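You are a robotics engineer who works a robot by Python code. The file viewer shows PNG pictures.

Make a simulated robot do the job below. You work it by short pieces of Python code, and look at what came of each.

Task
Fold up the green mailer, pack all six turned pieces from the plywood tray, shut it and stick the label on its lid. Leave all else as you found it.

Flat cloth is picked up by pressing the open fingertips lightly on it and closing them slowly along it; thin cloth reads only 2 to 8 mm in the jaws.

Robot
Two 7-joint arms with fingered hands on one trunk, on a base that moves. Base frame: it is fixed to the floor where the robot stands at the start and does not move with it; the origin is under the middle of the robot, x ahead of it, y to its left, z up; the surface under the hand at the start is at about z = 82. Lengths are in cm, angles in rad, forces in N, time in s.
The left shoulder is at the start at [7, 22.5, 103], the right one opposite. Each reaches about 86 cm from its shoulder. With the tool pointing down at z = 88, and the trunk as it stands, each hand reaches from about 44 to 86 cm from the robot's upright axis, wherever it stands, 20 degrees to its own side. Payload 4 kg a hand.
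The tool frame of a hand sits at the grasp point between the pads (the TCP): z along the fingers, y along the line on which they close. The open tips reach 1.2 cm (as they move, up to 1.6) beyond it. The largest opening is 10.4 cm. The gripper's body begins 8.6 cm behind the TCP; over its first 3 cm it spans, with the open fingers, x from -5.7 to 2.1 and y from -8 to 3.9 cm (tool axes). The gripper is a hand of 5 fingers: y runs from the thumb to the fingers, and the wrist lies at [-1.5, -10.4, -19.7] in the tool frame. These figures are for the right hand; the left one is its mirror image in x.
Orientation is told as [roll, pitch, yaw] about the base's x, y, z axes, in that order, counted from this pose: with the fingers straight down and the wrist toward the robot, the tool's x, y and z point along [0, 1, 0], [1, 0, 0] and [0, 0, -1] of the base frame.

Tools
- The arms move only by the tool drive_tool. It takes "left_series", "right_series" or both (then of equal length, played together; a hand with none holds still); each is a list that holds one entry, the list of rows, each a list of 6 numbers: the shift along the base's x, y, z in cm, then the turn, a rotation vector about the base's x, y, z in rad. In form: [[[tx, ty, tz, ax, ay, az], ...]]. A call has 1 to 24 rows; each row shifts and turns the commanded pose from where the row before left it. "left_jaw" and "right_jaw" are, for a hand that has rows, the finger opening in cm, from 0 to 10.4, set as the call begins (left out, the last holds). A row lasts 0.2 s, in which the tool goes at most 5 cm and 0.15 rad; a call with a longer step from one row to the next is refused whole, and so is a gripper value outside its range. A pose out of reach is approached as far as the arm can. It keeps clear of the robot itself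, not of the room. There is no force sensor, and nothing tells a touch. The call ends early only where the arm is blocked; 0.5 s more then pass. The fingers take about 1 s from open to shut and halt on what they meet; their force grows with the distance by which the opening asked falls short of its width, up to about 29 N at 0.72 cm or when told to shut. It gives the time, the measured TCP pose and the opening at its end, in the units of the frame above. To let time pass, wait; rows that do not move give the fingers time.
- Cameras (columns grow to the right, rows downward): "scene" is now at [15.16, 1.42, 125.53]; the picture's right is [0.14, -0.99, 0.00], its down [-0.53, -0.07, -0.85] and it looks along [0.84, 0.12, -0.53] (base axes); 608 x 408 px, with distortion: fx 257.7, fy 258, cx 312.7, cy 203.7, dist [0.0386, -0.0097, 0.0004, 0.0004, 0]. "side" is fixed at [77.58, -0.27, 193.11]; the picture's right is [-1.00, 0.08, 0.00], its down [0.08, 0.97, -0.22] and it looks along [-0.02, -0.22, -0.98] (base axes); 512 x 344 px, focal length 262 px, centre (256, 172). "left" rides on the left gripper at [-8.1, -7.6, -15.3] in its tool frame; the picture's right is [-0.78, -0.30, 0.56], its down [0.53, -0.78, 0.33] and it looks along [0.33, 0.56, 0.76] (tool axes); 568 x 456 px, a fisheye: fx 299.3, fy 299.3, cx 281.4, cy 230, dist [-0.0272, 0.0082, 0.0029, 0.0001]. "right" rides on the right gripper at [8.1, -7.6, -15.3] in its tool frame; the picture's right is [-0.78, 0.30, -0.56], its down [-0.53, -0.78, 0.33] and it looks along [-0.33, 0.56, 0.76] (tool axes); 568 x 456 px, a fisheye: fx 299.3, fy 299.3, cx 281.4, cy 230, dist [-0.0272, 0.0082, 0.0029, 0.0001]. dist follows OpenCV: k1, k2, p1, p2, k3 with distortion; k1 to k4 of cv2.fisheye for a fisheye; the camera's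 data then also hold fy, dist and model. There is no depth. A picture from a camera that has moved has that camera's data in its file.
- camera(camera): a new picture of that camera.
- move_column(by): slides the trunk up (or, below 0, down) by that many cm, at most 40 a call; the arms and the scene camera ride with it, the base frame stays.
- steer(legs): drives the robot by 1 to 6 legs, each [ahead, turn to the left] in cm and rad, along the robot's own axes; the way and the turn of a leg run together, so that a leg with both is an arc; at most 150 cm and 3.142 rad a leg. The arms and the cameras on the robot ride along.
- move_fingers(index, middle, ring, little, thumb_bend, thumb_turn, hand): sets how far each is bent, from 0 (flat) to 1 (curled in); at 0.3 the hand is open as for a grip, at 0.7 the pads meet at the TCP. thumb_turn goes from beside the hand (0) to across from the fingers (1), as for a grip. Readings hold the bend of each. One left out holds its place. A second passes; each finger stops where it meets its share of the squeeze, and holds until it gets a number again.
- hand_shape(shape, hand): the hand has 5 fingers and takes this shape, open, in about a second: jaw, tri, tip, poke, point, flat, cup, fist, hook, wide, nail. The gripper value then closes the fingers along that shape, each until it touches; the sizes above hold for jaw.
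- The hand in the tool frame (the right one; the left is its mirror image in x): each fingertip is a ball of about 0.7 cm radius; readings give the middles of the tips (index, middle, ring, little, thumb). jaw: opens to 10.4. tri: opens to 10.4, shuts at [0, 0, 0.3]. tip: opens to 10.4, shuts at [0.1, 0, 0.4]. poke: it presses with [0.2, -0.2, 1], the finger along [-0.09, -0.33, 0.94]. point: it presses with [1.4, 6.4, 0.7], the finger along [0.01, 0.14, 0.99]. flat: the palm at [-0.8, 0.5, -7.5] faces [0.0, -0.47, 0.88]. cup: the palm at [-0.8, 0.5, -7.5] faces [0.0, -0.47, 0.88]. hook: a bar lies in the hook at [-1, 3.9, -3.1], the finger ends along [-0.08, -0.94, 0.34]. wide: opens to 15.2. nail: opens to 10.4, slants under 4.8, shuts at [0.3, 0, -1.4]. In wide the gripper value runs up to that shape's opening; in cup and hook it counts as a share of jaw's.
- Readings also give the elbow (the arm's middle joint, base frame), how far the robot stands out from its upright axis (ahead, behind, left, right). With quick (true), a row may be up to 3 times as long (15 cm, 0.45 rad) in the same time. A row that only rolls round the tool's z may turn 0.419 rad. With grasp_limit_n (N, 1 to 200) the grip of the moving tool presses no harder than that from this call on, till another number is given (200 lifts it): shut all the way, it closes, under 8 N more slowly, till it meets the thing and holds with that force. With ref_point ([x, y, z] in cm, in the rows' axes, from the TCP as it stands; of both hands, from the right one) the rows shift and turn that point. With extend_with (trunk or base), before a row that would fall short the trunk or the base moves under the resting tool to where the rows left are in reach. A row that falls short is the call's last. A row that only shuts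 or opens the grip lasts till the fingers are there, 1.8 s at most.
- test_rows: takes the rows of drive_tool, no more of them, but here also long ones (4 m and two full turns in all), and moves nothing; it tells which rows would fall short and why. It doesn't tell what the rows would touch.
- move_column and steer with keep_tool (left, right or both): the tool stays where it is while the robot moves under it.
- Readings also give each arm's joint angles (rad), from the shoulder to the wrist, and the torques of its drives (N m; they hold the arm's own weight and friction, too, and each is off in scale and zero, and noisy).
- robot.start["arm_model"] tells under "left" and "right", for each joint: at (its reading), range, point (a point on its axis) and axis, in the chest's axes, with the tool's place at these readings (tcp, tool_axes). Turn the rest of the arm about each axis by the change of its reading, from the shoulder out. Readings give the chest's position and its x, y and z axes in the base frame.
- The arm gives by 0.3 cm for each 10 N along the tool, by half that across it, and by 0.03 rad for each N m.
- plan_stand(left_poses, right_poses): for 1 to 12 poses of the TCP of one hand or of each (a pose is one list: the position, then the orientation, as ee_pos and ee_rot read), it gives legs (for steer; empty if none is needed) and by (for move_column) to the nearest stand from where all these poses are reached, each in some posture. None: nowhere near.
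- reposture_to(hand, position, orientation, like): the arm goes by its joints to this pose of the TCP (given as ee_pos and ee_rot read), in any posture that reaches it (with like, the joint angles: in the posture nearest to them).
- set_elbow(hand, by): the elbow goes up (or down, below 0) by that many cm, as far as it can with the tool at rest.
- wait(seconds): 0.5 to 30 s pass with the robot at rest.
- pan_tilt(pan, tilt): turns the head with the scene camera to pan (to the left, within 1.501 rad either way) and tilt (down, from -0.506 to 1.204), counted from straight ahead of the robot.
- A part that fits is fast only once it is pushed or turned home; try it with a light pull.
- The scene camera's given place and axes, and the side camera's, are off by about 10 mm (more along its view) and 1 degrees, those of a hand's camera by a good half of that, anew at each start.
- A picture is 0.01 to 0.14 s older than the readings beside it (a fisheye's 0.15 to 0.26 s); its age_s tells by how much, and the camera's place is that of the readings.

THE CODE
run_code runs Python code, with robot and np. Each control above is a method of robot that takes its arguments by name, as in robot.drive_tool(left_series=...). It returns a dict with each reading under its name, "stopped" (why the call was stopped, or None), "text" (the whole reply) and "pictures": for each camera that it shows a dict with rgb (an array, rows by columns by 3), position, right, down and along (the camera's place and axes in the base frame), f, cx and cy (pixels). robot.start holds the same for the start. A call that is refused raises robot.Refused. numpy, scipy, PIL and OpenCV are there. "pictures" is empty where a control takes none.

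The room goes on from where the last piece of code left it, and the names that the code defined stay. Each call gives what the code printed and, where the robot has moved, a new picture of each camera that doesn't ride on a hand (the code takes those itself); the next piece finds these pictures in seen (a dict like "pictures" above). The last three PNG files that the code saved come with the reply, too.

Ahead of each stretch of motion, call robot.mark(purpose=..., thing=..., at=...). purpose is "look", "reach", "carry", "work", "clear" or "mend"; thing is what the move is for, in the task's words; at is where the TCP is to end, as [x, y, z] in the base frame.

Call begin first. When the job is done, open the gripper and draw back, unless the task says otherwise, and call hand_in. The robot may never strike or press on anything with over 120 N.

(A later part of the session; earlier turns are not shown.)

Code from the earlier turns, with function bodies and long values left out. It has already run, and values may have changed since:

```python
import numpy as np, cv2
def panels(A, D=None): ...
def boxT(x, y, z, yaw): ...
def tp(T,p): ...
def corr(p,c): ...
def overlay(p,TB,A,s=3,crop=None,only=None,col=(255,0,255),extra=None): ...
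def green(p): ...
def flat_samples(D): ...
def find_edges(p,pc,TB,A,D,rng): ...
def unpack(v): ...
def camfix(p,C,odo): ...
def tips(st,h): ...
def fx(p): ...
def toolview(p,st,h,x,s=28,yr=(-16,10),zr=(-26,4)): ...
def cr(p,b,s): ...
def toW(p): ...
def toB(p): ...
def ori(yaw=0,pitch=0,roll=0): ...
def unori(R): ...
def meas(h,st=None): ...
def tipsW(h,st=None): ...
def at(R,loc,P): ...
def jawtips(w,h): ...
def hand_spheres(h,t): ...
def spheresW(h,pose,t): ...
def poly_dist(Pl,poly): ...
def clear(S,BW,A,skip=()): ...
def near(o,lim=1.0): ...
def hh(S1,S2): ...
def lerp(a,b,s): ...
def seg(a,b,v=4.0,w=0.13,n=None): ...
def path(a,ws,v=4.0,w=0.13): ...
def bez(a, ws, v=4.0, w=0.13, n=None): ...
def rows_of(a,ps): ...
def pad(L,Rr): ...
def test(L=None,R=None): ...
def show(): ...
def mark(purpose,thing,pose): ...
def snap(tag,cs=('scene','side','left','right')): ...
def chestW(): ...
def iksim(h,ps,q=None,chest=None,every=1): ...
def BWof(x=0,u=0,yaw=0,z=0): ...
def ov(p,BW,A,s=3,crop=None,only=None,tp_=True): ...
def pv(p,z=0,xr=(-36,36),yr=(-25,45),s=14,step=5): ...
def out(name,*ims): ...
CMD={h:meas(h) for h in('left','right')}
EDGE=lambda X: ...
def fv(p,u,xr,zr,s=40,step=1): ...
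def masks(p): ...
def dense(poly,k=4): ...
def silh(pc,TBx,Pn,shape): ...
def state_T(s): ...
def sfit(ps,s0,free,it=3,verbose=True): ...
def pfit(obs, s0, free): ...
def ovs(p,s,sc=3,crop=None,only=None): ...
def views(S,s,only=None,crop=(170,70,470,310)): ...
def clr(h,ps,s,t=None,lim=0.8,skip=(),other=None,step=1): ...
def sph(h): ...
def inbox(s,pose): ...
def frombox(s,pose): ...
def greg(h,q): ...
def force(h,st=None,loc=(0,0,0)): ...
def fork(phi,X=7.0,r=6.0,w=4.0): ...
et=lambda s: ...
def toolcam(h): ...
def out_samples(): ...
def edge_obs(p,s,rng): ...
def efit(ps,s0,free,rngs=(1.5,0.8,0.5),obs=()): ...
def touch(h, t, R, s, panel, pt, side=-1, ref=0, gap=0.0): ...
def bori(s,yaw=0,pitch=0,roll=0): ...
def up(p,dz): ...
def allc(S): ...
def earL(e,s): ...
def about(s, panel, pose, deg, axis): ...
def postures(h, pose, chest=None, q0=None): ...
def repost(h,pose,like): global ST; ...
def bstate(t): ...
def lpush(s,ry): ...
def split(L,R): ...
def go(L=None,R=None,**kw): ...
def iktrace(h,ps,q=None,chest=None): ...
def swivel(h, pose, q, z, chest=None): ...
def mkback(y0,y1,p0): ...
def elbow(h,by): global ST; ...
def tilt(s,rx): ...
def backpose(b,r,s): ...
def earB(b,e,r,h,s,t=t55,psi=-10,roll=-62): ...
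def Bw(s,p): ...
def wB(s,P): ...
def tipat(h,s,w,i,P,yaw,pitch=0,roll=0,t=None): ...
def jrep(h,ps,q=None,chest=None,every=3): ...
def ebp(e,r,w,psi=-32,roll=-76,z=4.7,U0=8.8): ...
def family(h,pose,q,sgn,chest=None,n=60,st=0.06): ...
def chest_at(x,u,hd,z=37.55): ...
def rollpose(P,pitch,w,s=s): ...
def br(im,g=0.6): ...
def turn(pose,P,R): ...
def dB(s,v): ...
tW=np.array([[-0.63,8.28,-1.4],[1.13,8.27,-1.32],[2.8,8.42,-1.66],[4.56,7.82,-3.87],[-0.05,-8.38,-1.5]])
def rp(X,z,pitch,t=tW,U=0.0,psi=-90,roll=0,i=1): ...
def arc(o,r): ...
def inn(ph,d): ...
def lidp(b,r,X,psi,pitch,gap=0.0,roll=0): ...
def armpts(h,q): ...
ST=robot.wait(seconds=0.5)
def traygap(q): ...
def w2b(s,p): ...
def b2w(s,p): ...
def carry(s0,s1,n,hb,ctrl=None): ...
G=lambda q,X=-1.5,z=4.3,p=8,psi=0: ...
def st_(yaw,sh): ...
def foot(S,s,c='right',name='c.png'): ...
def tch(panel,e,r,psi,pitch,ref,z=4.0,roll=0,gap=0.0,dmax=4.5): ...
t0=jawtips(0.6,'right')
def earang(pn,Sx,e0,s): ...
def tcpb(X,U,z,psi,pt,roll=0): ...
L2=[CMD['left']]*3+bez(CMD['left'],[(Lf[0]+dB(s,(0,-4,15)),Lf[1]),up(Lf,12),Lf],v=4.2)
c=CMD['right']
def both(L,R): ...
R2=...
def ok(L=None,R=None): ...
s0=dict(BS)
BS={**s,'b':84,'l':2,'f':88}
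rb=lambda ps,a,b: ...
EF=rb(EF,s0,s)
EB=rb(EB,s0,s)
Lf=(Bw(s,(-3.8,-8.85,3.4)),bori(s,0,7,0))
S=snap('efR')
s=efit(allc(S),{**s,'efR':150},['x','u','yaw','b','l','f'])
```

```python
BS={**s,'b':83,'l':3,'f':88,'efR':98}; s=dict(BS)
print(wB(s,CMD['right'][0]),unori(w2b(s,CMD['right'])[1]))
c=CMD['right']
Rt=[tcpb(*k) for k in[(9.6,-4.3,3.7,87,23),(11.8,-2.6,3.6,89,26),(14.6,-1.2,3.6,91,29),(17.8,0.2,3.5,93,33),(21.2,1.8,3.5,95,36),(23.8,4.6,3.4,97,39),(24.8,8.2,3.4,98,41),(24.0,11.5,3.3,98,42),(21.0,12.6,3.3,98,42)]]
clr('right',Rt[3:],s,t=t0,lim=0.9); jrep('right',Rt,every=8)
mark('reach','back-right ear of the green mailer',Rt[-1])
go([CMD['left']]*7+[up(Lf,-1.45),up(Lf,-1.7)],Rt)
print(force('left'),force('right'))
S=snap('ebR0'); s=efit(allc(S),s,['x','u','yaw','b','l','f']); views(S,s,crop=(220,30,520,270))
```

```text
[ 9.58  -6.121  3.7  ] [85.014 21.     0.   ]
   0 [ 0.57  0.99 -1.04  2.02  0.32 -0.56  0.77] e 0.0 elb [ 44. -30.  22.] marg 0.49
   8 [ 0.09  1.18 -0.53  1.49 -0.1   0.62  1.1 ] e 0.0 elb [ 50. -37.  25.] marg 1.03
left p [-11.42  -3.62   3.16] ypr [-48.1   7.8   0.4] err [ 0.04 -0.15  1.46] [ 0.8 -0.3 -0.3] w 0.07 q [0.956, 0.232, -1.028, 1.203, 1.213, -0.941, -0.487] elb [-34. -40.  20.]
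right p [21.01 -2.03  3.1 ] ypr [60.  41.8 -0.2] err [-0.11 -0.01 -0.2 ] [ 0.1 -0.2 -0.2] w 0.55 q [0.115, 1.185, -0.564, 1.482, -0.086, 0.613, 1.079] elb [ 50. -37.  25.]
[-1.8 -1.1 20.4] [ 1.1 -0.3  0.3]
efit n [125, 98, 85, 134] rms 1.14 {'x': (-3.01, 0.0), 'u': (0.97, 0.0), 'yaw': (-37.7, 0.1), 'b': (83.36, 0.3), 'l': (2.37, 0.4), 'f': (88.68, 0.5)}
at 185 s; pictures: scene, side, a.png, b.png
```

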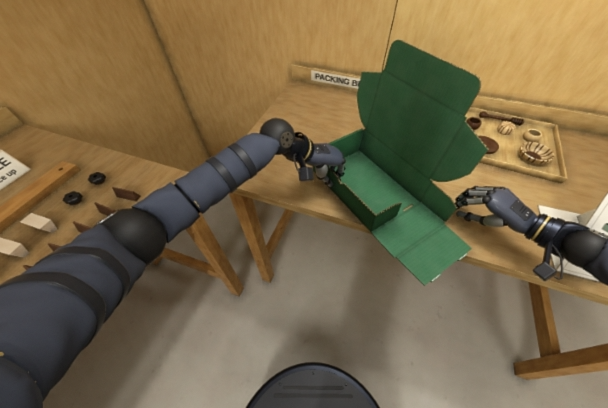

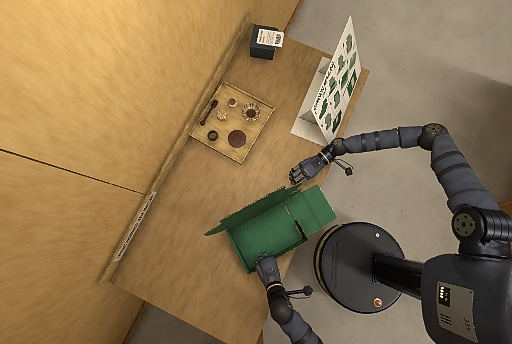

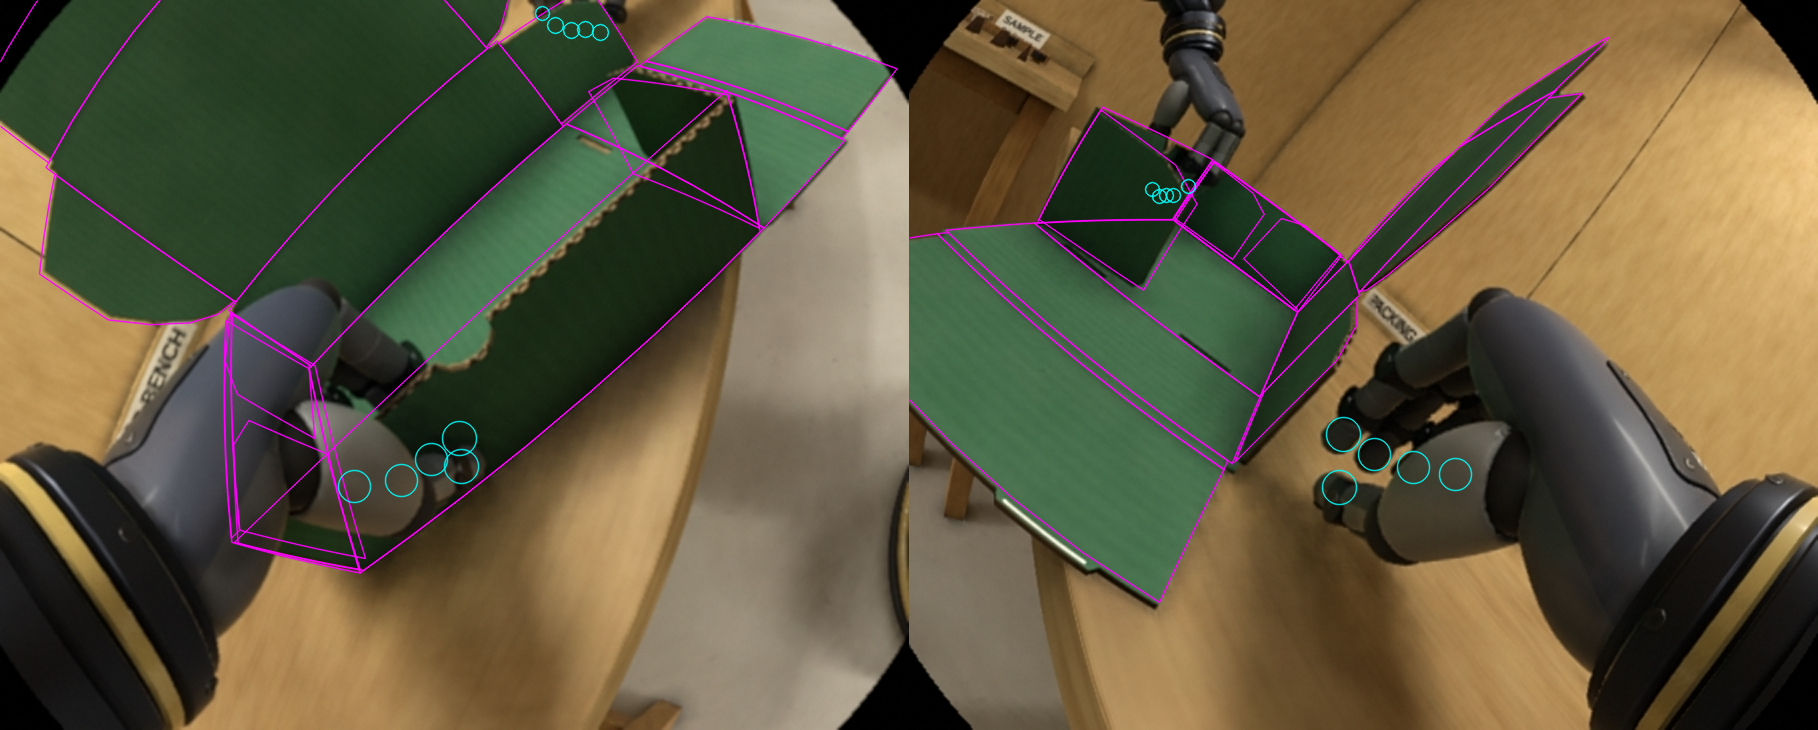

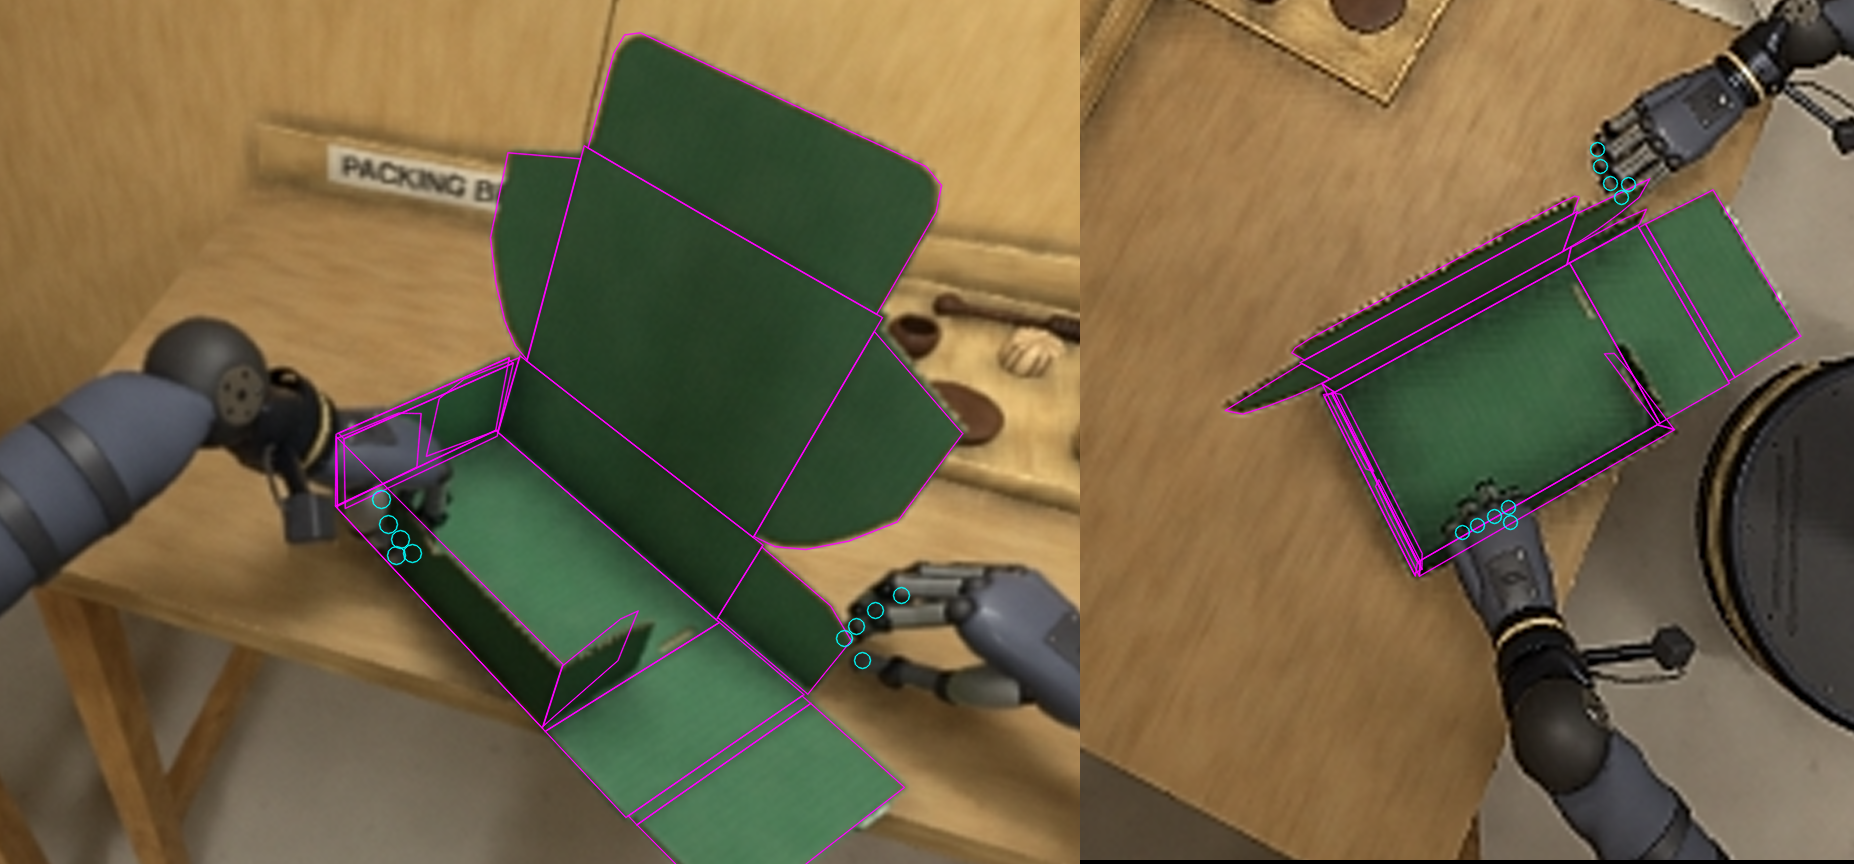

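```python
s['efR']=88; BS['efR']=88
S=snap('c2start')
views(S,s)
show()
```

```text
left p [-11.42  -3.62   3.16] ypr [-48.1   7.8   0.4] err [ 0.04 -0.15  1.46] [ 0.8 -0.3 -0.3] w 0.07 q [0.956, 0.232, -1.028, 1.203, 1.213, -0.941, -0.487] elb [-34. -40.  20.]
right p [21.01 -2.03  3.1 ] ypr [60.  41.8 -0.2] err [-0.11 -0.01 -0.2 ] [ 0.1 -0.2 -0.2] w 0.55 q [0.115, 1.185, -0.564, 1.482, -0.086, 0.613, 1.079] elb [ 50. -37.  25.]
at 185 s; pictures: a.png, b.png
```

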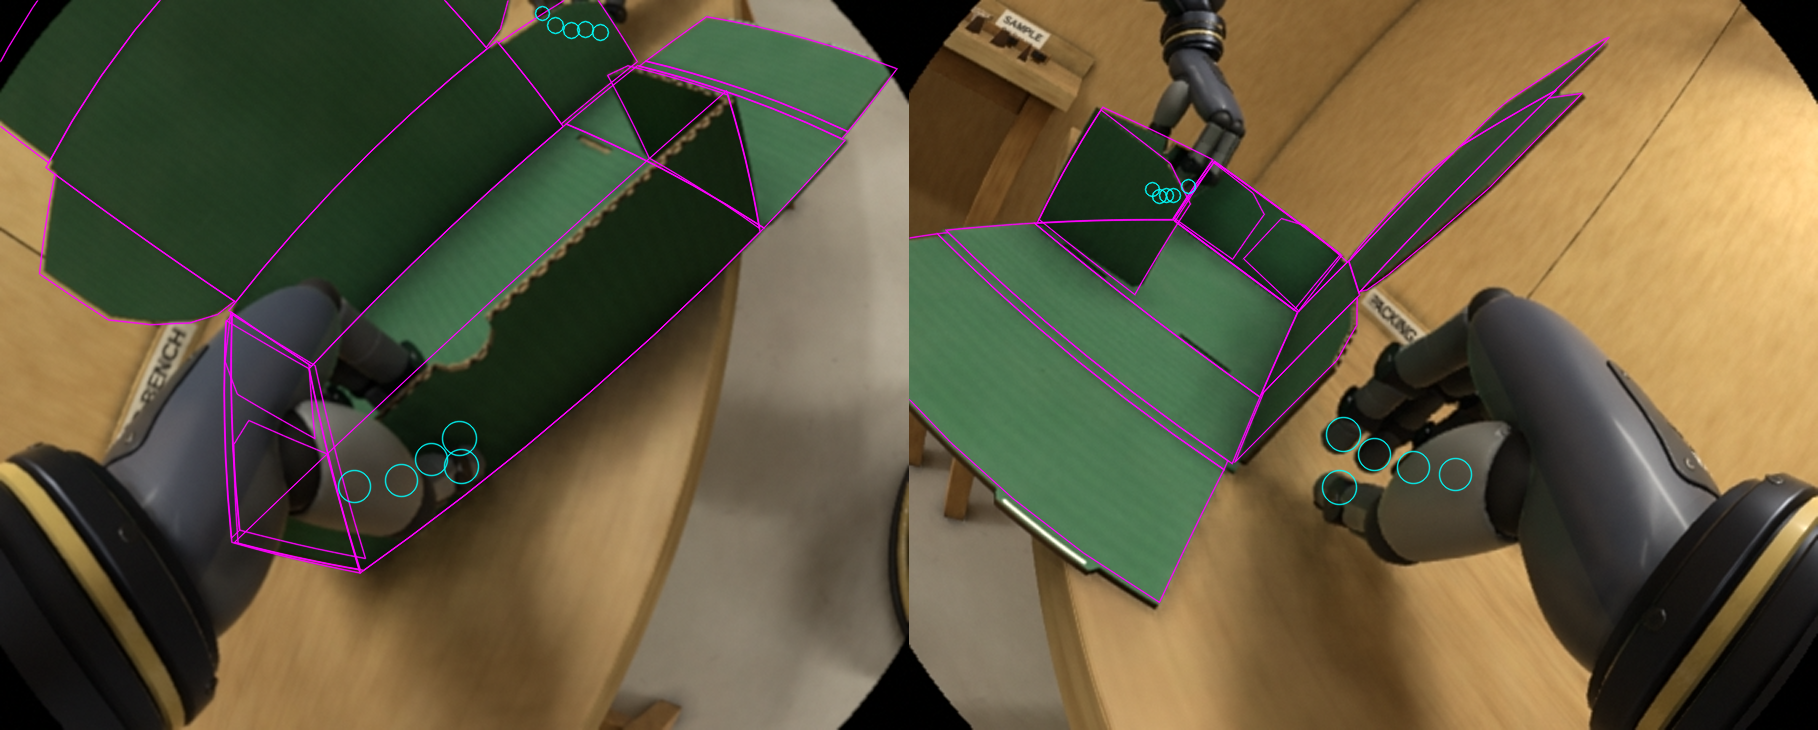

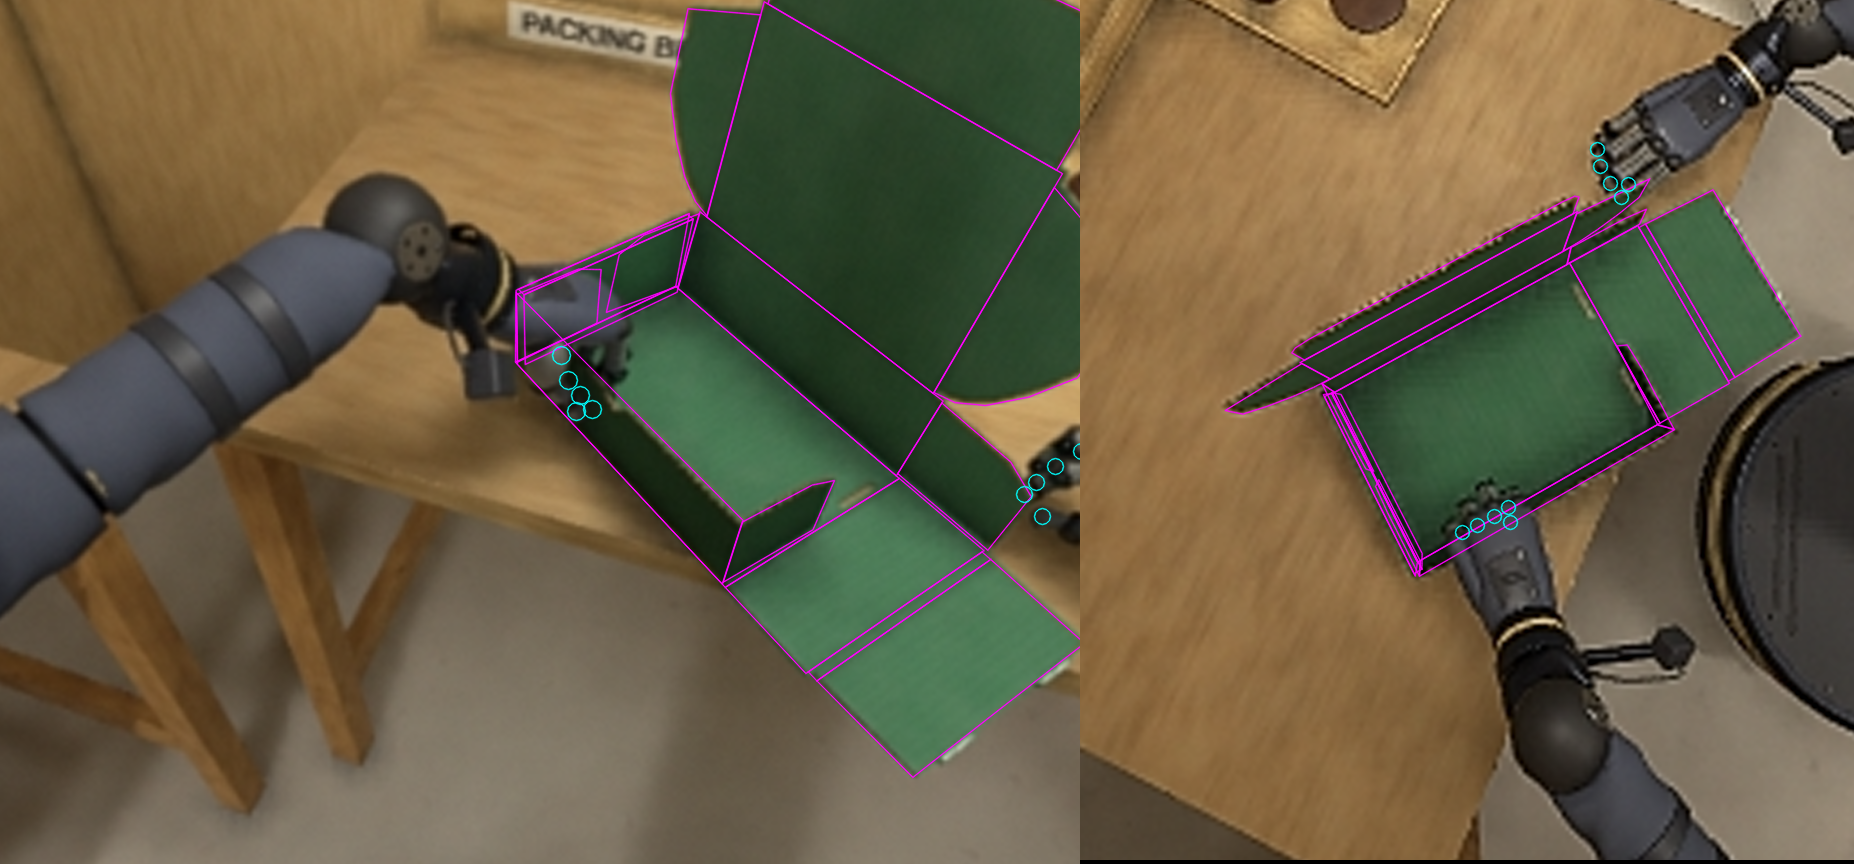

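```python
print(np.round(t0,2))
WP=[(20.4,11.0,3.3,98,42),(19.9,9.4,3.3,98,42),(19.4,7.7,3.3,98,42),(18.6,6,3.4,97,41),(17.3,4.4,3.4,95,39),(15.7,3.2,3.5,93,37),(13.8,2.5,3.5,91,35),(11.8,2.25,3.5,90,33),(10.5,2.25,3.5,90,32)]
ps=[tcpb(*w) for w in WP]
e=0
for w,p in zip(WP,ps):
    Sx=spheresW('right',p,t0); e,i,pl=earang('ebR',Sx,e,s)
    print(w,e,i,pl,near(clear(Sx,state_T(s),{**s,'ebR':e},skip=('ebR',)),1.5),hh(Sx,sph('left')))
jrep('right',ps,every=1)
```

```text
[[ 0.6   1.    0.41]
 [-1.1   1.    0.42]
 [-2.71  1.1   0.02]
 [-4.21  1.27 -1.22]
 [ 0.   -1.1   0.31]]
(20.4, 11.0, 3.3, 98, 42) 1.0 10 [8.  6.2] {} (27.0, 0, 11)
(19.9, 9.4, 3.3, 98, 42) 13.0 10 [7.5 6.1] {} (25.8, 0, 11)
(19.4, 7.7, 3.3, 98, 42) 29.0 0 [6.  3.4] {} (24.4, 11, 20)
(18.6, 6, 3.4, 97, 41) 46.0 0 [6.1 3.3] {} (22.7, 11, 20)
(17.3, 4.4, 3.4, 95, 39) 65.0 0 [6.3 3.1] {'dR': (1.5, 13)} (20.7, 11, 20)
(15.7, 3.2, 3.5, 93, 37) 84.0 11 [5.4 7.7] {'dR': (1.4, 20)} (18.6, 11, 20)
(13.8, 2.5, 3.5, 91, 35) 107.0 12 [4.1 7.8] {'dR': (1.4, 20), 'efR': (1.4, 10)} (16.6, 11, 20)
(11.8, 2.25, 3.5, 90, 33) 134.0 3 [2.9 4.9] {} (14.9, 11, 20)
(10.5, 2.25, 3.5, 90, 32) 149.0 3 [3.7 4.9] {} (13.9, 11, 20)
   0 [ 0.1   1.19 -0.56  1.53 -0.08  0.57  1.07] e 0.0 elb [ 51. -37.  25.] marg 0.98
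   1 [ 0.07  1.18 -0.54  1.59 -0.07  0.52  1.05] e 0.0 elb [ 51. -38.  24.] marg 0.92
   2 [ 0.04  1.18 -0.53  1.65 -0.06  0.47  1.03] e 0.0 elb [ 51. -38.  24.] marg 0.87
   3 [ 0.03  1.17 -0.54  1.72 -0.06  0.38  1.03] e 0.0 elb [ 51. -38.  24.] marg 0.79
   4 [ 0.07  1.17 -0.59  1.79 -0.08  0.24  1.05] e 0.0 elb [ 50. -38.  24.] marg 0.72
   5 [ 0.17  1.16 -0.69  1.85 -0.11  0.1   1.1 ] e 0.0 elb [ 50. -36.  24.] marg 0.67
   6 [ 0.32  1.15 -0.84  1.87 -0.11 -0.02  1.14] e 0.0 elb [ 49. -35.  24.] marg 0.64
   7 [ 0.51  1.13 -1.03  1.86 -0.08 -0.1   1.16] e 0.0 elb [ 48. -32.  25.] marg 0.66
   8 [ 0.63  1.12 -1.14  1.83 -0.03 -0.12  1.15] e 0.0 elb [ 47. -31.  25.] marg 0.68
at 185 s; pictures: none, as the robot has not moved
```

```python
mark('work','back-right ear of the green mailer',ps[-1])
go(R=path(CMD['right'],ps[:5],v=1.8))
S=snap('ebR1'); print(force('left'),force('right'))
s1=sfit(allc(S),{**s,'ebR':60},['x','u','yaw','b','l','ebR'])
views(S,s1)
```

```text
left p [-11.42  -3.62   3.15] ypr [-48.1   7.8   0.4] err [ 0.04 -0.15  1.45] [ 0.8 -0.3 -0.3] w 0.07 q [0.956, 0.232, -1.028, 1.203, 1.213, -0.941, -0.487] elb [-34. -40.  20.]
right p [13.32 -6.09  3.18] ypr [57.2 39.2 -0.1] err [-0.05  0.04 -0.22] [ 0.2  0.1 -0.1] w 0.5 q [0.066, 1.162, -0.581, 1.791, -0.073, 0.237, 1.035] elb [ 50. -37.  24.]
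[-1.8 -0.9 20. ] [ 1.1  0.1 -0.3]
sfit 3733 -> 3274 {'x': -2.94, 'u': 0.91, 'yaw': -38.0, 'b': 83.45, 'l': 2.75, 'ebR': 69.04}
at 187 s; pictures: scene, side, a.png, b.png
```

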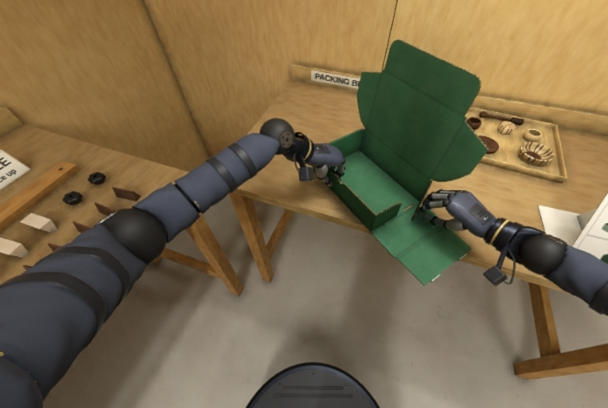

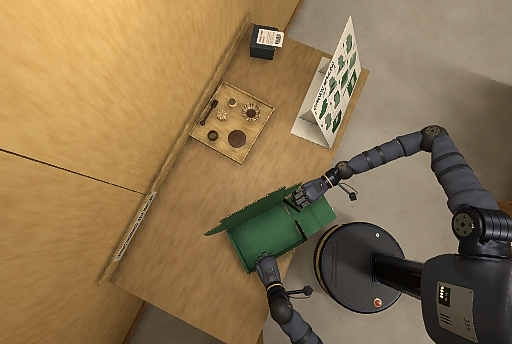

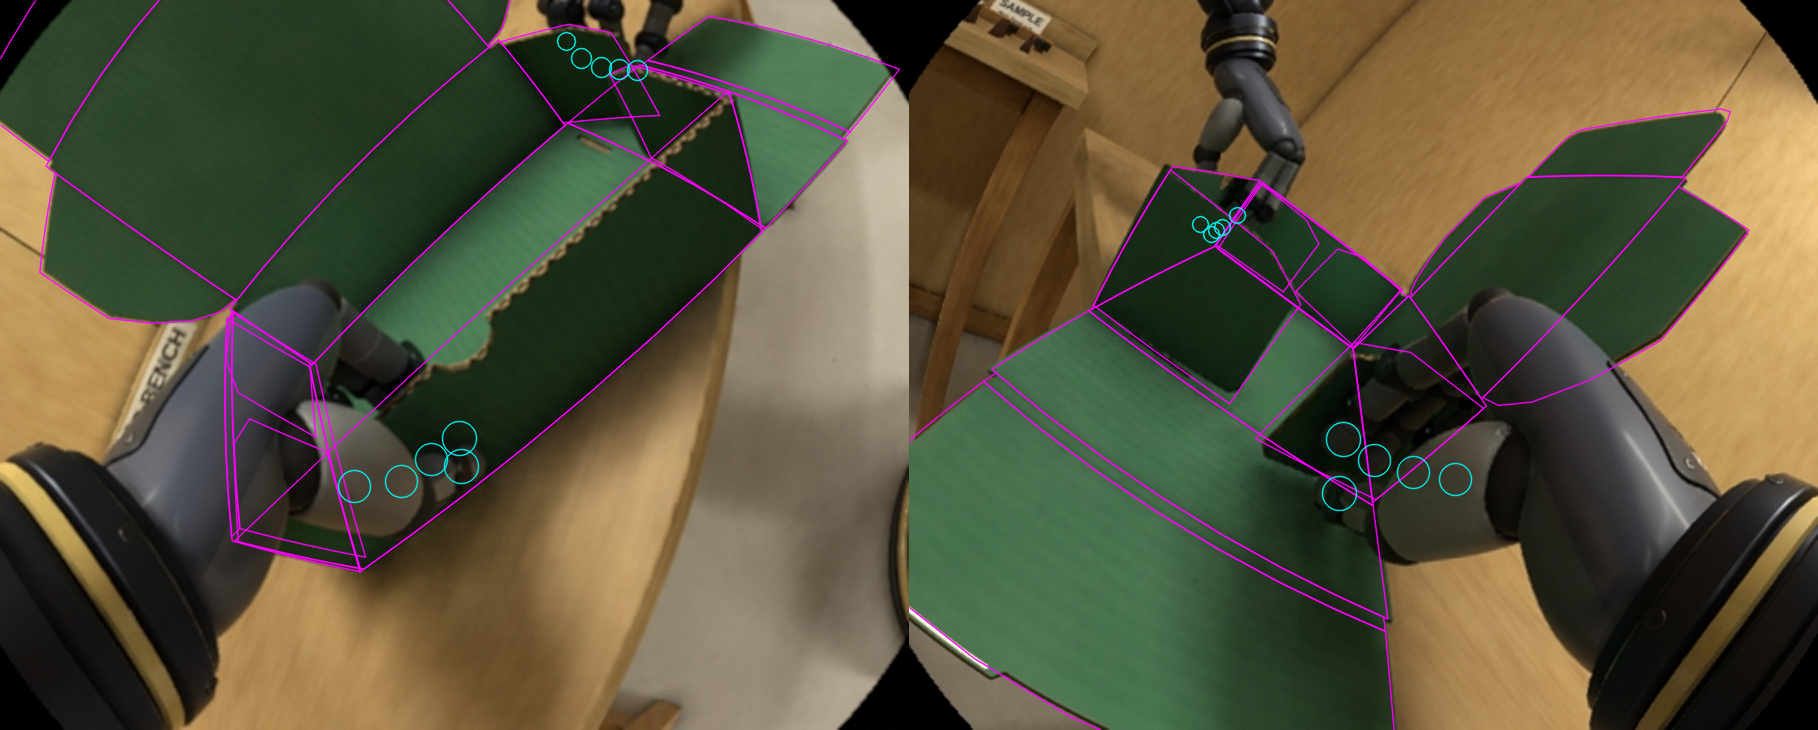

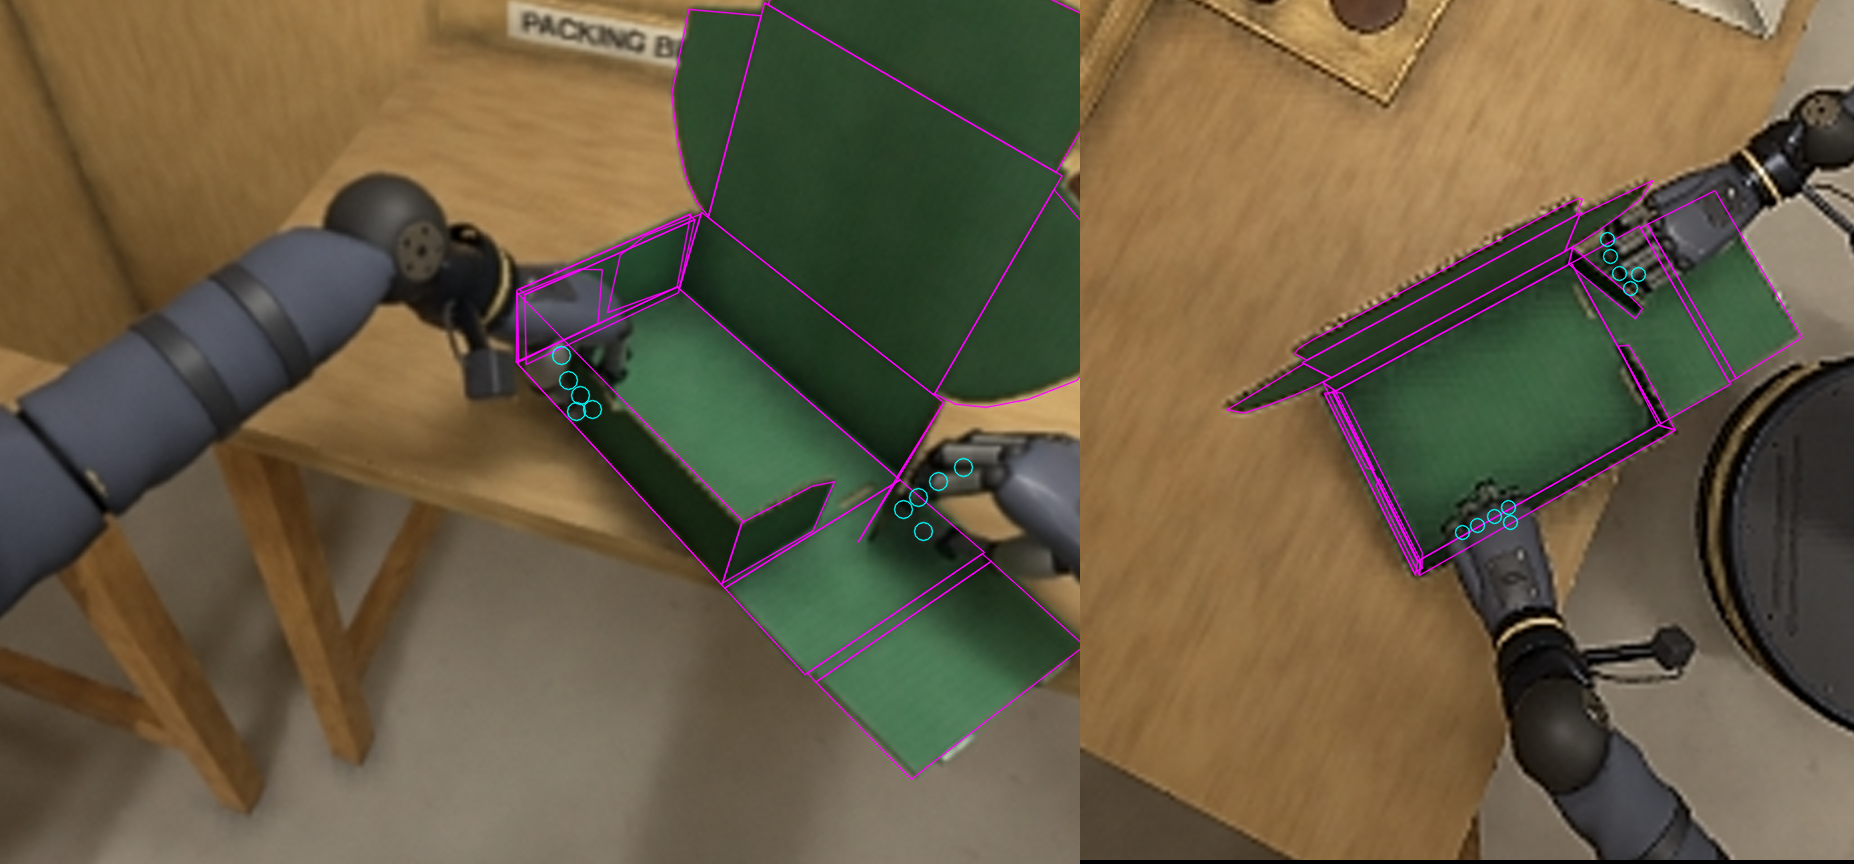

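```python
s=dict(s1)
WP2=[(15.7,3.2,3.5,93,37),(13.8,2.5,3.5,91,35),(11.8,2.25,3.5,90,33),(10.1,2.3,3.5,90,32)]
ps=[tcpb(*w) for w in WP2]
mark('work','back-right ear of the green mailer',ps[-1])
go(R=path(CMD['right'],ps,v=2.0))
S=snap('ebR2'); print(force('left'),force('right'))
s1=sfit(allc(S),{**s,'ebR':150},['x','u','yaw','b','l','ebR'])
views(S,s1)
```

```text
left p [-11.42  -3.62   3.14] ypr [-48.1   7.8   0.4] err [ 0.04 -0.15  1.44] [ 0.8 -0.3 -0.3] w 0.07 q [0.956, 0.232, -1.028, 1.203, 1.213, -0.939, -0.487] elb [-34. -40.  20.]
right p [ 6.32 -3.58  3.18] ypr [51.8 32.3 -0.2] err [-0.12 -0.08 -0.32] [ 0.4  0.1 -0.2] w 0.46 q [0.588, 1.096, -1.098, 1.827, 0.016, -0.133, 1.079] elb [ 47. -31.  24.]
[-1.6 -0.7 19.9] [ 1.6 -2.3  0.5]
sfit 3497 -> 3170 {'x': -2.97, 'u': 0.84, 'yaw': -38.25, 'b': 83.59, 'l': 1.94, 'ebR': 150.4}
at 189 s; pictures: scene, side, a.png, b.png
```

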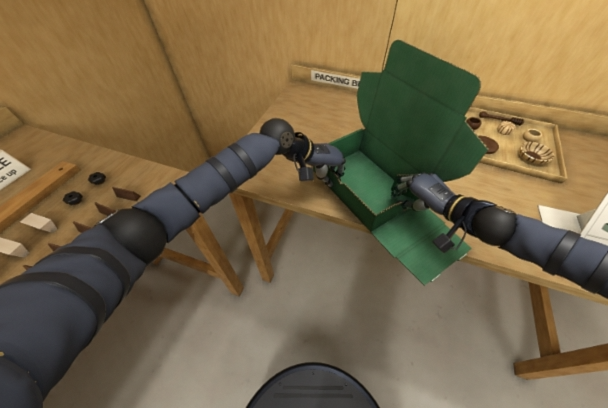

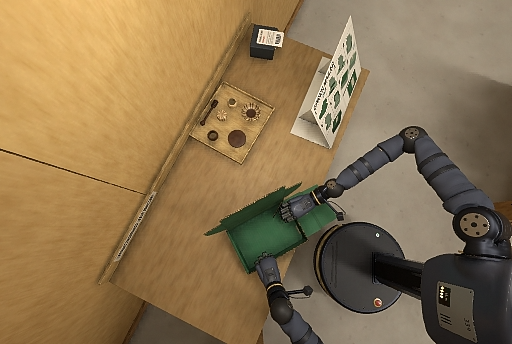

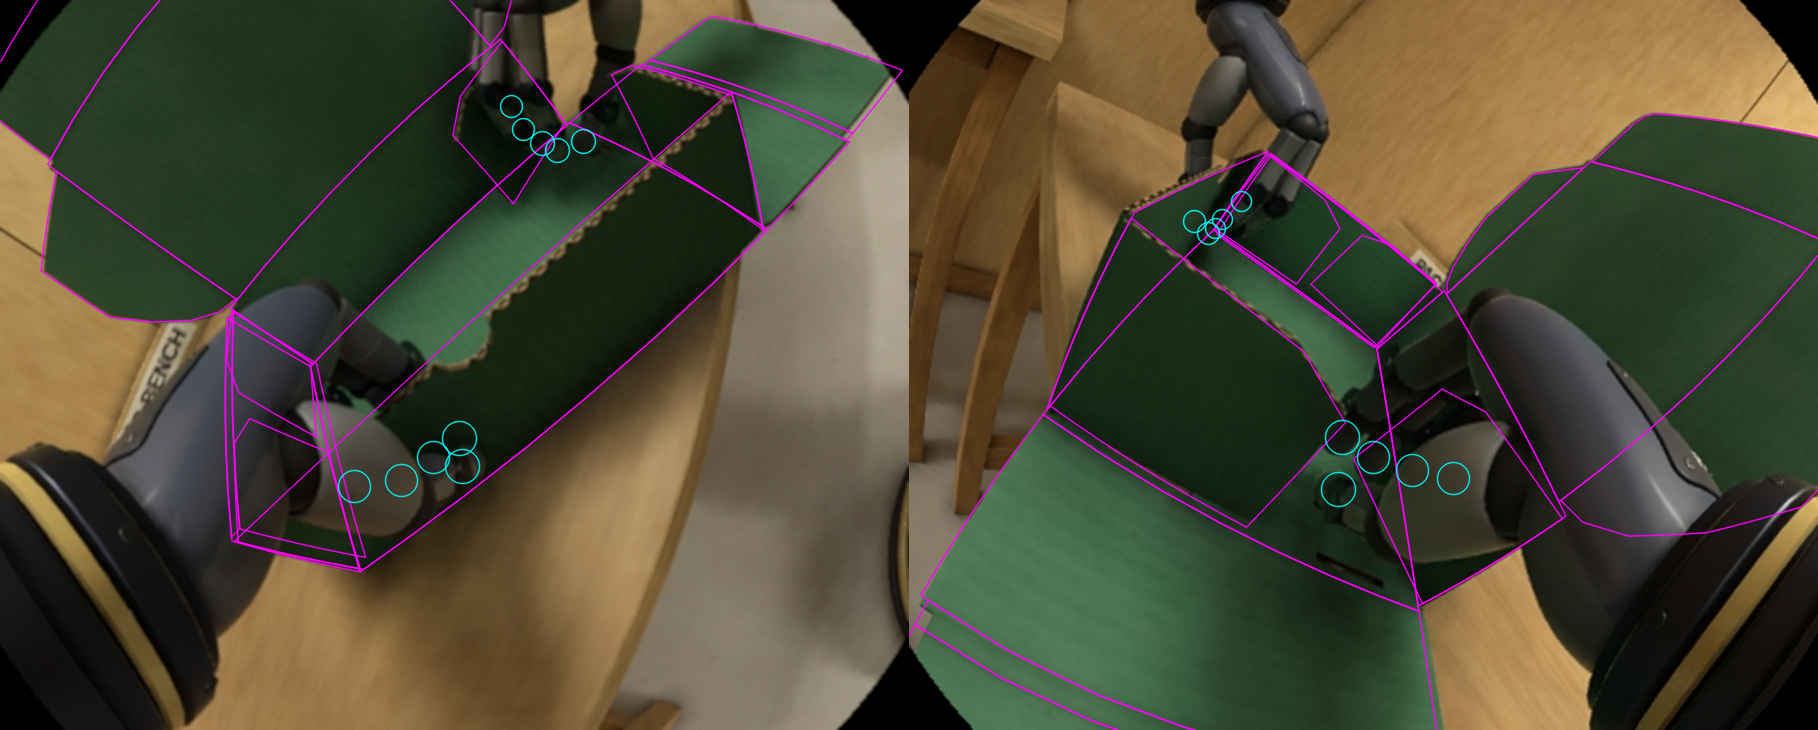

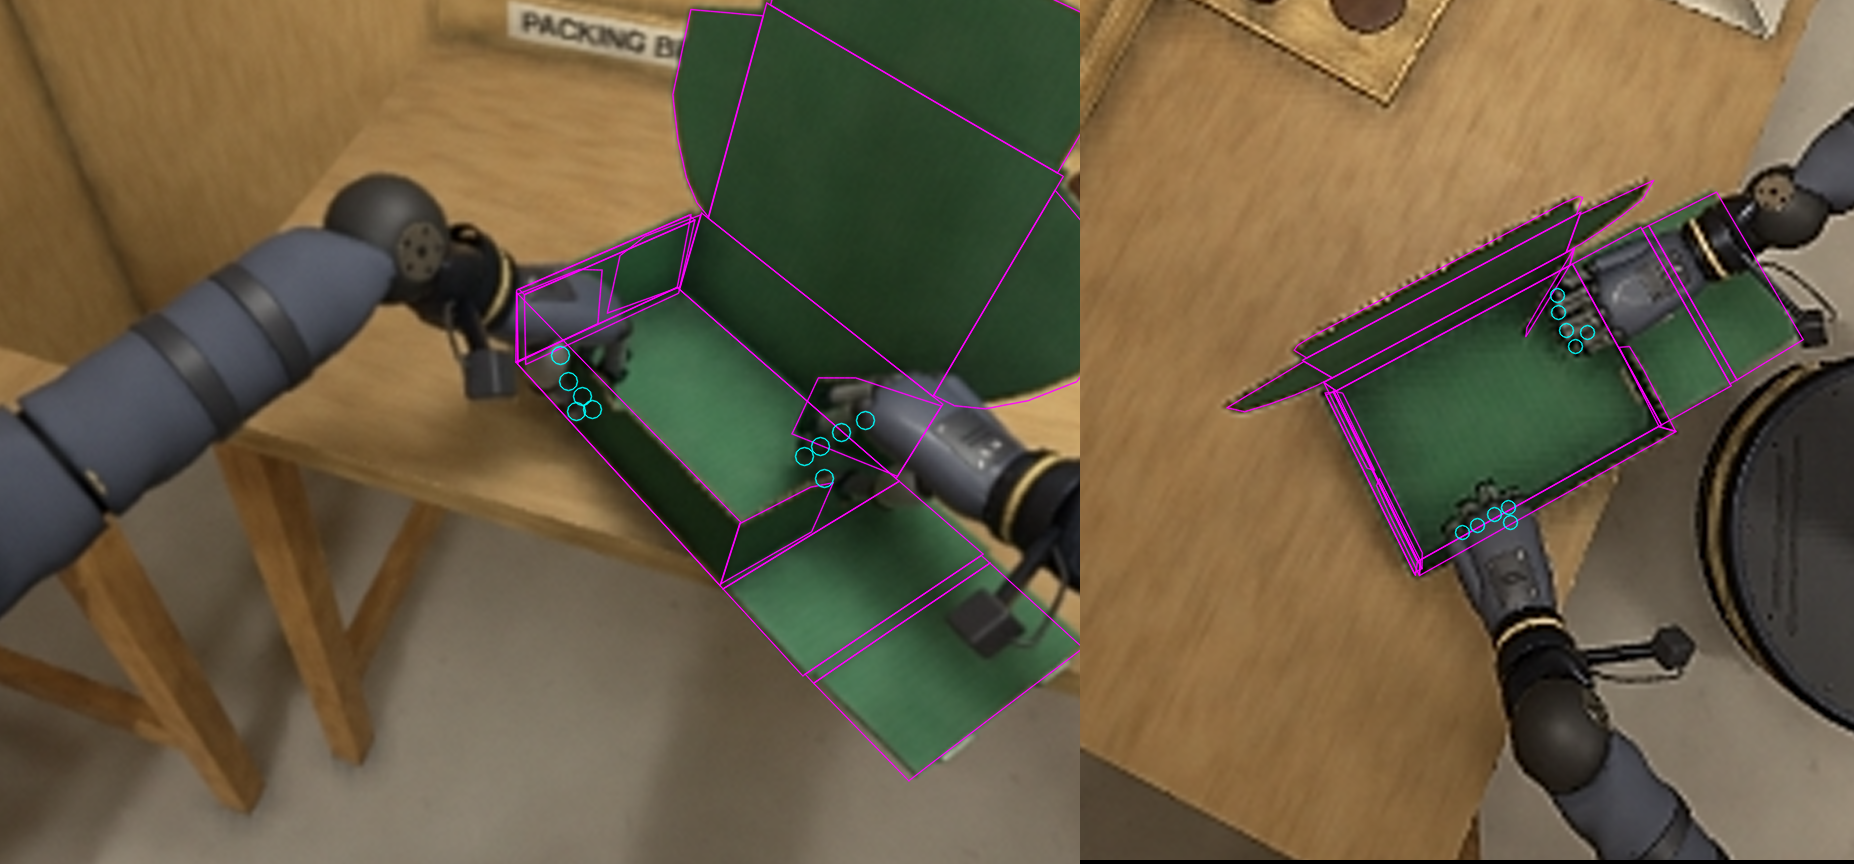

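```python
s=dict(s1); s['ebR']=83
tWR=np.array(tW)*[-1,1,1]; print(tWR)
def rpR(X,z,pitch,U=-1.5,t=None,psi=90,roll=0,i=1): return tipat('right',s,0,i,(X,U,z),psi,pitch,roll,t=tWR if t is None else t)
def arcR(o,r,off=1.0): a=np.radians(o); return 13+r*np.cos(a)+off*np.sin(a),r*np.sin(a)-off*np.cos(a)
def innR(ph,d): a=np.radians(ph); return 12.8-d*np.sin(a)+np.cos(a),8.0+d*np.cos(a)+np.sin(a)
pre=rpR(31.8,-2.0,33)
print('pre box',wB(s,pre[0]).round(1))
out_=seg(CMD['right'],tcpb(15,2.3,3.7,90,32),v=2.5)+bez(tcpb(15,2.3,3.7,90,32),[tcpb(30,2,5,90,32),tcpb(39,-1.5,7,90,32),pre],v=4)
sE=[{**s,'ebR':150}]*2+[s]*(len(out_)-2)
clr('right',out_,sE,t=t0,lim=1.5)
q=jrep('right',out_,every=2)
roll1=[rpR(29.5,-2.0,33),rpR(27.2,-1.7,35)]+[rpR(*arcR(o,14.0-0.5*o/90),35+10*min(1,o/40)-3*max(0,(o-60)/30)) for o in range(6,91,12)]
oo=[0,0]+list(range(6,91,12))
clr('right',roll1,[{**s,'oR':o} for o in oo],t=tWR,lim=1.0,other=sph('left'))
q=jrep('right',roll1,q,every=1)
roll2=[rpR(*innR(ph,5.4),pt) for ph,pt in((15,41),(33,40),(50,39),(66,37),(80,30),(94,22),(107,14))]
clr('right',roll2,[{**s,'oR':90,'sR':ph/2,'iR':ph/2} for ph in(15,33,50,66,80,94,107)],t=tWR,lim=1.0,other=sph('left'))
q=jrep('right',roll2,q,every=1)
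```

```text
[[ 0.63  8.28 -1.4 ]
 [-1.13  8.27 -1.32]
 [-2.8   8.42 -1.66]
 [-4.56  7.82 -3.87]
 [ 0.05 -8.38 -1.5 ]]
pre box [38.  -2.6 -7.6]
  right 0 [ 8.3 -5.1  3.6] {'ebR': (1.0, 3), 'efR': (1.4, 10)} 
   0 [ 0.5   1.16 -1.02  1.89 -0.01 -0.12  1.1 ] e 0.0 elb [ 48. -33.  25.] marg 0.63
   2 [ 0.05  1.26 -0.62  2.   -0.13 -0.06  1.18] e 0.0 elb [ 52. -38.  27.] marg 0.51
   4 [-0.71  1.25  0.08  2.11 -0.21  0.06  1.18] e 0.0 elb [ 54. -45.  28.] marg 0.4
   6 [-1.13  1.08  0.44  2.16 -0.26  0.22  1.11] e 0.0 elb [ 55. -52.  30.] marg 0.02
   8 [-1.1   0.85  0.38  2.06 -0.5   0.41  1.15] e 0.0 elb [ 53. -59.  26.] marg 0.05
   10 [-0.91  0.73  0.19  1.86 -0.54  0.51  1.02] e 0.0 elb [ 50. -60.  21.] marg 0.24
  right 0 [ 23.4 -23.3  -7.6] {'iR': (0.6, 11)} (32.2, 0, 0)
  right 1 [ 21.5 -21.8  -7.5] {'iR': (-0.6, 3)} (29.9, 0, 0)
  right 2 [ 21.2 -21.6  -5.5] {'iR': (-0.9, 11)} (29.3, 0, 10)
  right 3 [ 20.6 -21.1  -2.9] {'iR': (-0.6, 11)} (28.4, 0, 10)
  right 4 [ 19.5 -20.2  -0.5] {'iR': (-0.3, 11)} (26.9, 0, 20)
  right 5 [ 18.  -19.1   1.7] {'iR': (-0.2, 2)} (25.0, 0, 20)
  right 6 [ 16.4 -17.8   3.7] {'iR': (-0.1, 2)} (22.8, 0, 20)
  right 7 [ 14.6 -16.4   5.3] {'iR': (-0.0, 2)} (20.5, 0, 20)
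  right 8 [ 12.6 -14.8   6.4] {'iR': (-0.0, 1)} (17.9, 0, 20)
  right 9 [ 10.5 -13.2   7. ] {'iR': (0.0, 1)} (15.2, 0, 20)
   0 [-0.85  0.76  0.13  1.87 -0.55  0.45  1.05] e 0.0 elb [ 50. -58.  20.] marg 0.3
   1 [-0.77  0.75  0.08  1.85 -0.56  0.43  1.05] e 0.0 elb [ 49. -57.  19.] marg 0.38
   2 [-0.8   0.75  0.11  1.9  -0.54  0.43  1.06] e 0.0 elb [ 49. -57.  20.] marg 0.35
   3 [-0.82  0.75  0.16  1.95 -0.52  0.44  1.07] e 0.0 elb [ 49. -58.  20.] marg 0.34
   4 [-0.81  0.74  0.17  2.   -0.51  0.43  1.08] e 0.0 elb [ 49. -58.  20.] marg 0.35
   5 [-0.77  0.75  0.17  2.04 -0.5   0.4   1.1 ] e 0.0 elb [ 49. -57.  19.] marg 0.38
   6 [-0.73  0.81  0.14  2.09 -0.5   0.31  1.15] e 0.0 elb [ 50. -55.  20.] marg 0.42
   7 [-0.66  0.9   0.07  2.13 -0.49  0.2   1.2 ] e 0.0 elb [ 51. -52.  20.] marg 0.38
   8 [-0.54  0.99 -0.04  2.15 -0.48  0.08  1.26] e 0.0 elb [ 51. -48.  21.] marg 0.36
   9 [-0.36  1.06 -0.21  2.15 -0.46 -0.03  1.3 ] e 0.0 elb [ 51. -44.  22.] marg 0.37
  right 0 [  9.3 -12.2   7.1] {'iR': (-0.2, 1)} (13.6, 0, 20)
  right 1 [  8.1 -11.2   6.7] {'iR': (-0.2, 1)} (12.0, 0, 20)
  right 2 [  7.1 -10.5   6. ] {'iR': (-0.2, 1)} (10.6, 0, 20)
  right 3 [ 6.5 -9.9  5.1] {'iR': (-0.2, 1)} (9.6, 0, 20)
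  right 4 [  6.5 -10.    4.6] {'iR': (-0.2, 1)} (9.2, 0, 20)
  right 5 [  6.8 -10.2   4.3] {'iR': (-0.2, 1)} (9.2, 0, 20)
  right 6 [  7.2 -10.5   4.1] {'iR': (-0.3, 1)} (9.4, 0, 10)
   0 [-0.22  1.1  -0.35  2.14 -0.43 -0.09  1.31] e 0.0 elb [ 51. -42.  22.] marg 0.38
   1 [-0.07  1.12 -0.49  2.11 -0.4  -0.13  1.31] e 0.0 elb [ 50. -40.  22.] marg 0.4
   2 [ 0.05  1.11 -0.61  2.08 -0.37 -0.16  1.3 ] e 0.0 elb [ 50. -38.  22.] marg 0.43
   3 [ 0.17  1.12 -0.74  2.05 -0.32 -0.19  1.28] e 0.0 elb [ 49. -37.  22.] marg 0.46
   4 [ 0.49  1.19 -1.07  2.08 -0.1  -0.3   1.19] e 0.0 elb [ 49. -33.  26.] marg 0.44
   5 [ 0.8   1.21 -1.36  2.09  0.23 -0.4   1.  ] e 0.0 elb [ 48. -31.  29.] marg 0.42
   6 [ 1.01  1.2  -1.52  2.1   0.52 -0.51  0.81] e 0.0 elb [ 48. -29.  30.] marg 0.42
at 189 s; pictures: none, as the robot has not moved
```

```python
pre=rpR(31.8,-3.2,33)
out_=seg(CMD['right'],tcpb(15,2.3,3.7,90,32),v=2.5)+bez(tcpb(15,2.3,3.7,90,32),[tcpb(30,2,4.5,90,32),tcpb(38,-1.5,6,90,32),pre],v=4)
clr('right',out_[2:],s,t=t0,lim=1.5)
test(R=out_)
mark('reach','right side flap of the green mailer',pre)
if go(R=out_):
    ST=robot.hand_shape(shape='wide',hand='right'); ST=robot.wait(seconds=0.5)
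    print(ST['right_fingertips'],ST['right_width'])
S=snap('rR0'); print(force('left'),force('right'))
s1=sfit(allc(S),s,['x','u','yaw','b','l','ebR','efR'])
views(S,s1)
```

```text
right 11 every row is in reach
right fingertips at the last pose, as now bent (base frame): [[37.1, -9.5, 73.4], [37.8, -11.0, 73.4], [38.4, -12.7, 73.8], [38.4, -14.2, 74.8], [35.7, -10.8, 72.3]]
left p [-11.41  -3.62   3.13] ypr [-48.1   7.8   0.4] err [ 0.05 -0.15  1.43] [ 0.8 -0.3 -0.3] w 0.07 q [0.955, 0.232, -1.028, 1.201, 1.213, -0.939, -0.489] elb [-34. -40.  20.]
right p [ 25.26 -24.73  -9.07] ypr [51.6 33.1 -0.2] err [ 0.01  0.03 -0.26] [ 0.2 -0.  -0.2] w 0.46 q [-0.881, 0.737, 0.141, 1.808, -0.468, 0.517, 0.93] elb [ 50. -59.  21.]
[[0.59, 8.21, -1.37], [-1.16, 8.33, -1.3], [-2.81, 8.32, -1.65], [-4.66, 7.8, -3.78], [-0.01, -8.4, -1.49]] 15.19
[-1.4 -0.8 19.6] [0.4 0.7 0.6]
sfit 2405 -> 2250 {'x': -2.95, 'u': 0.93, 'yaw': -38.17, 'b': 83.38, 'l': 2.07, 'ebR': 81.1, 'efR': 92.35}
at 194 s; pictures: scene, side, a.png, b.png
```

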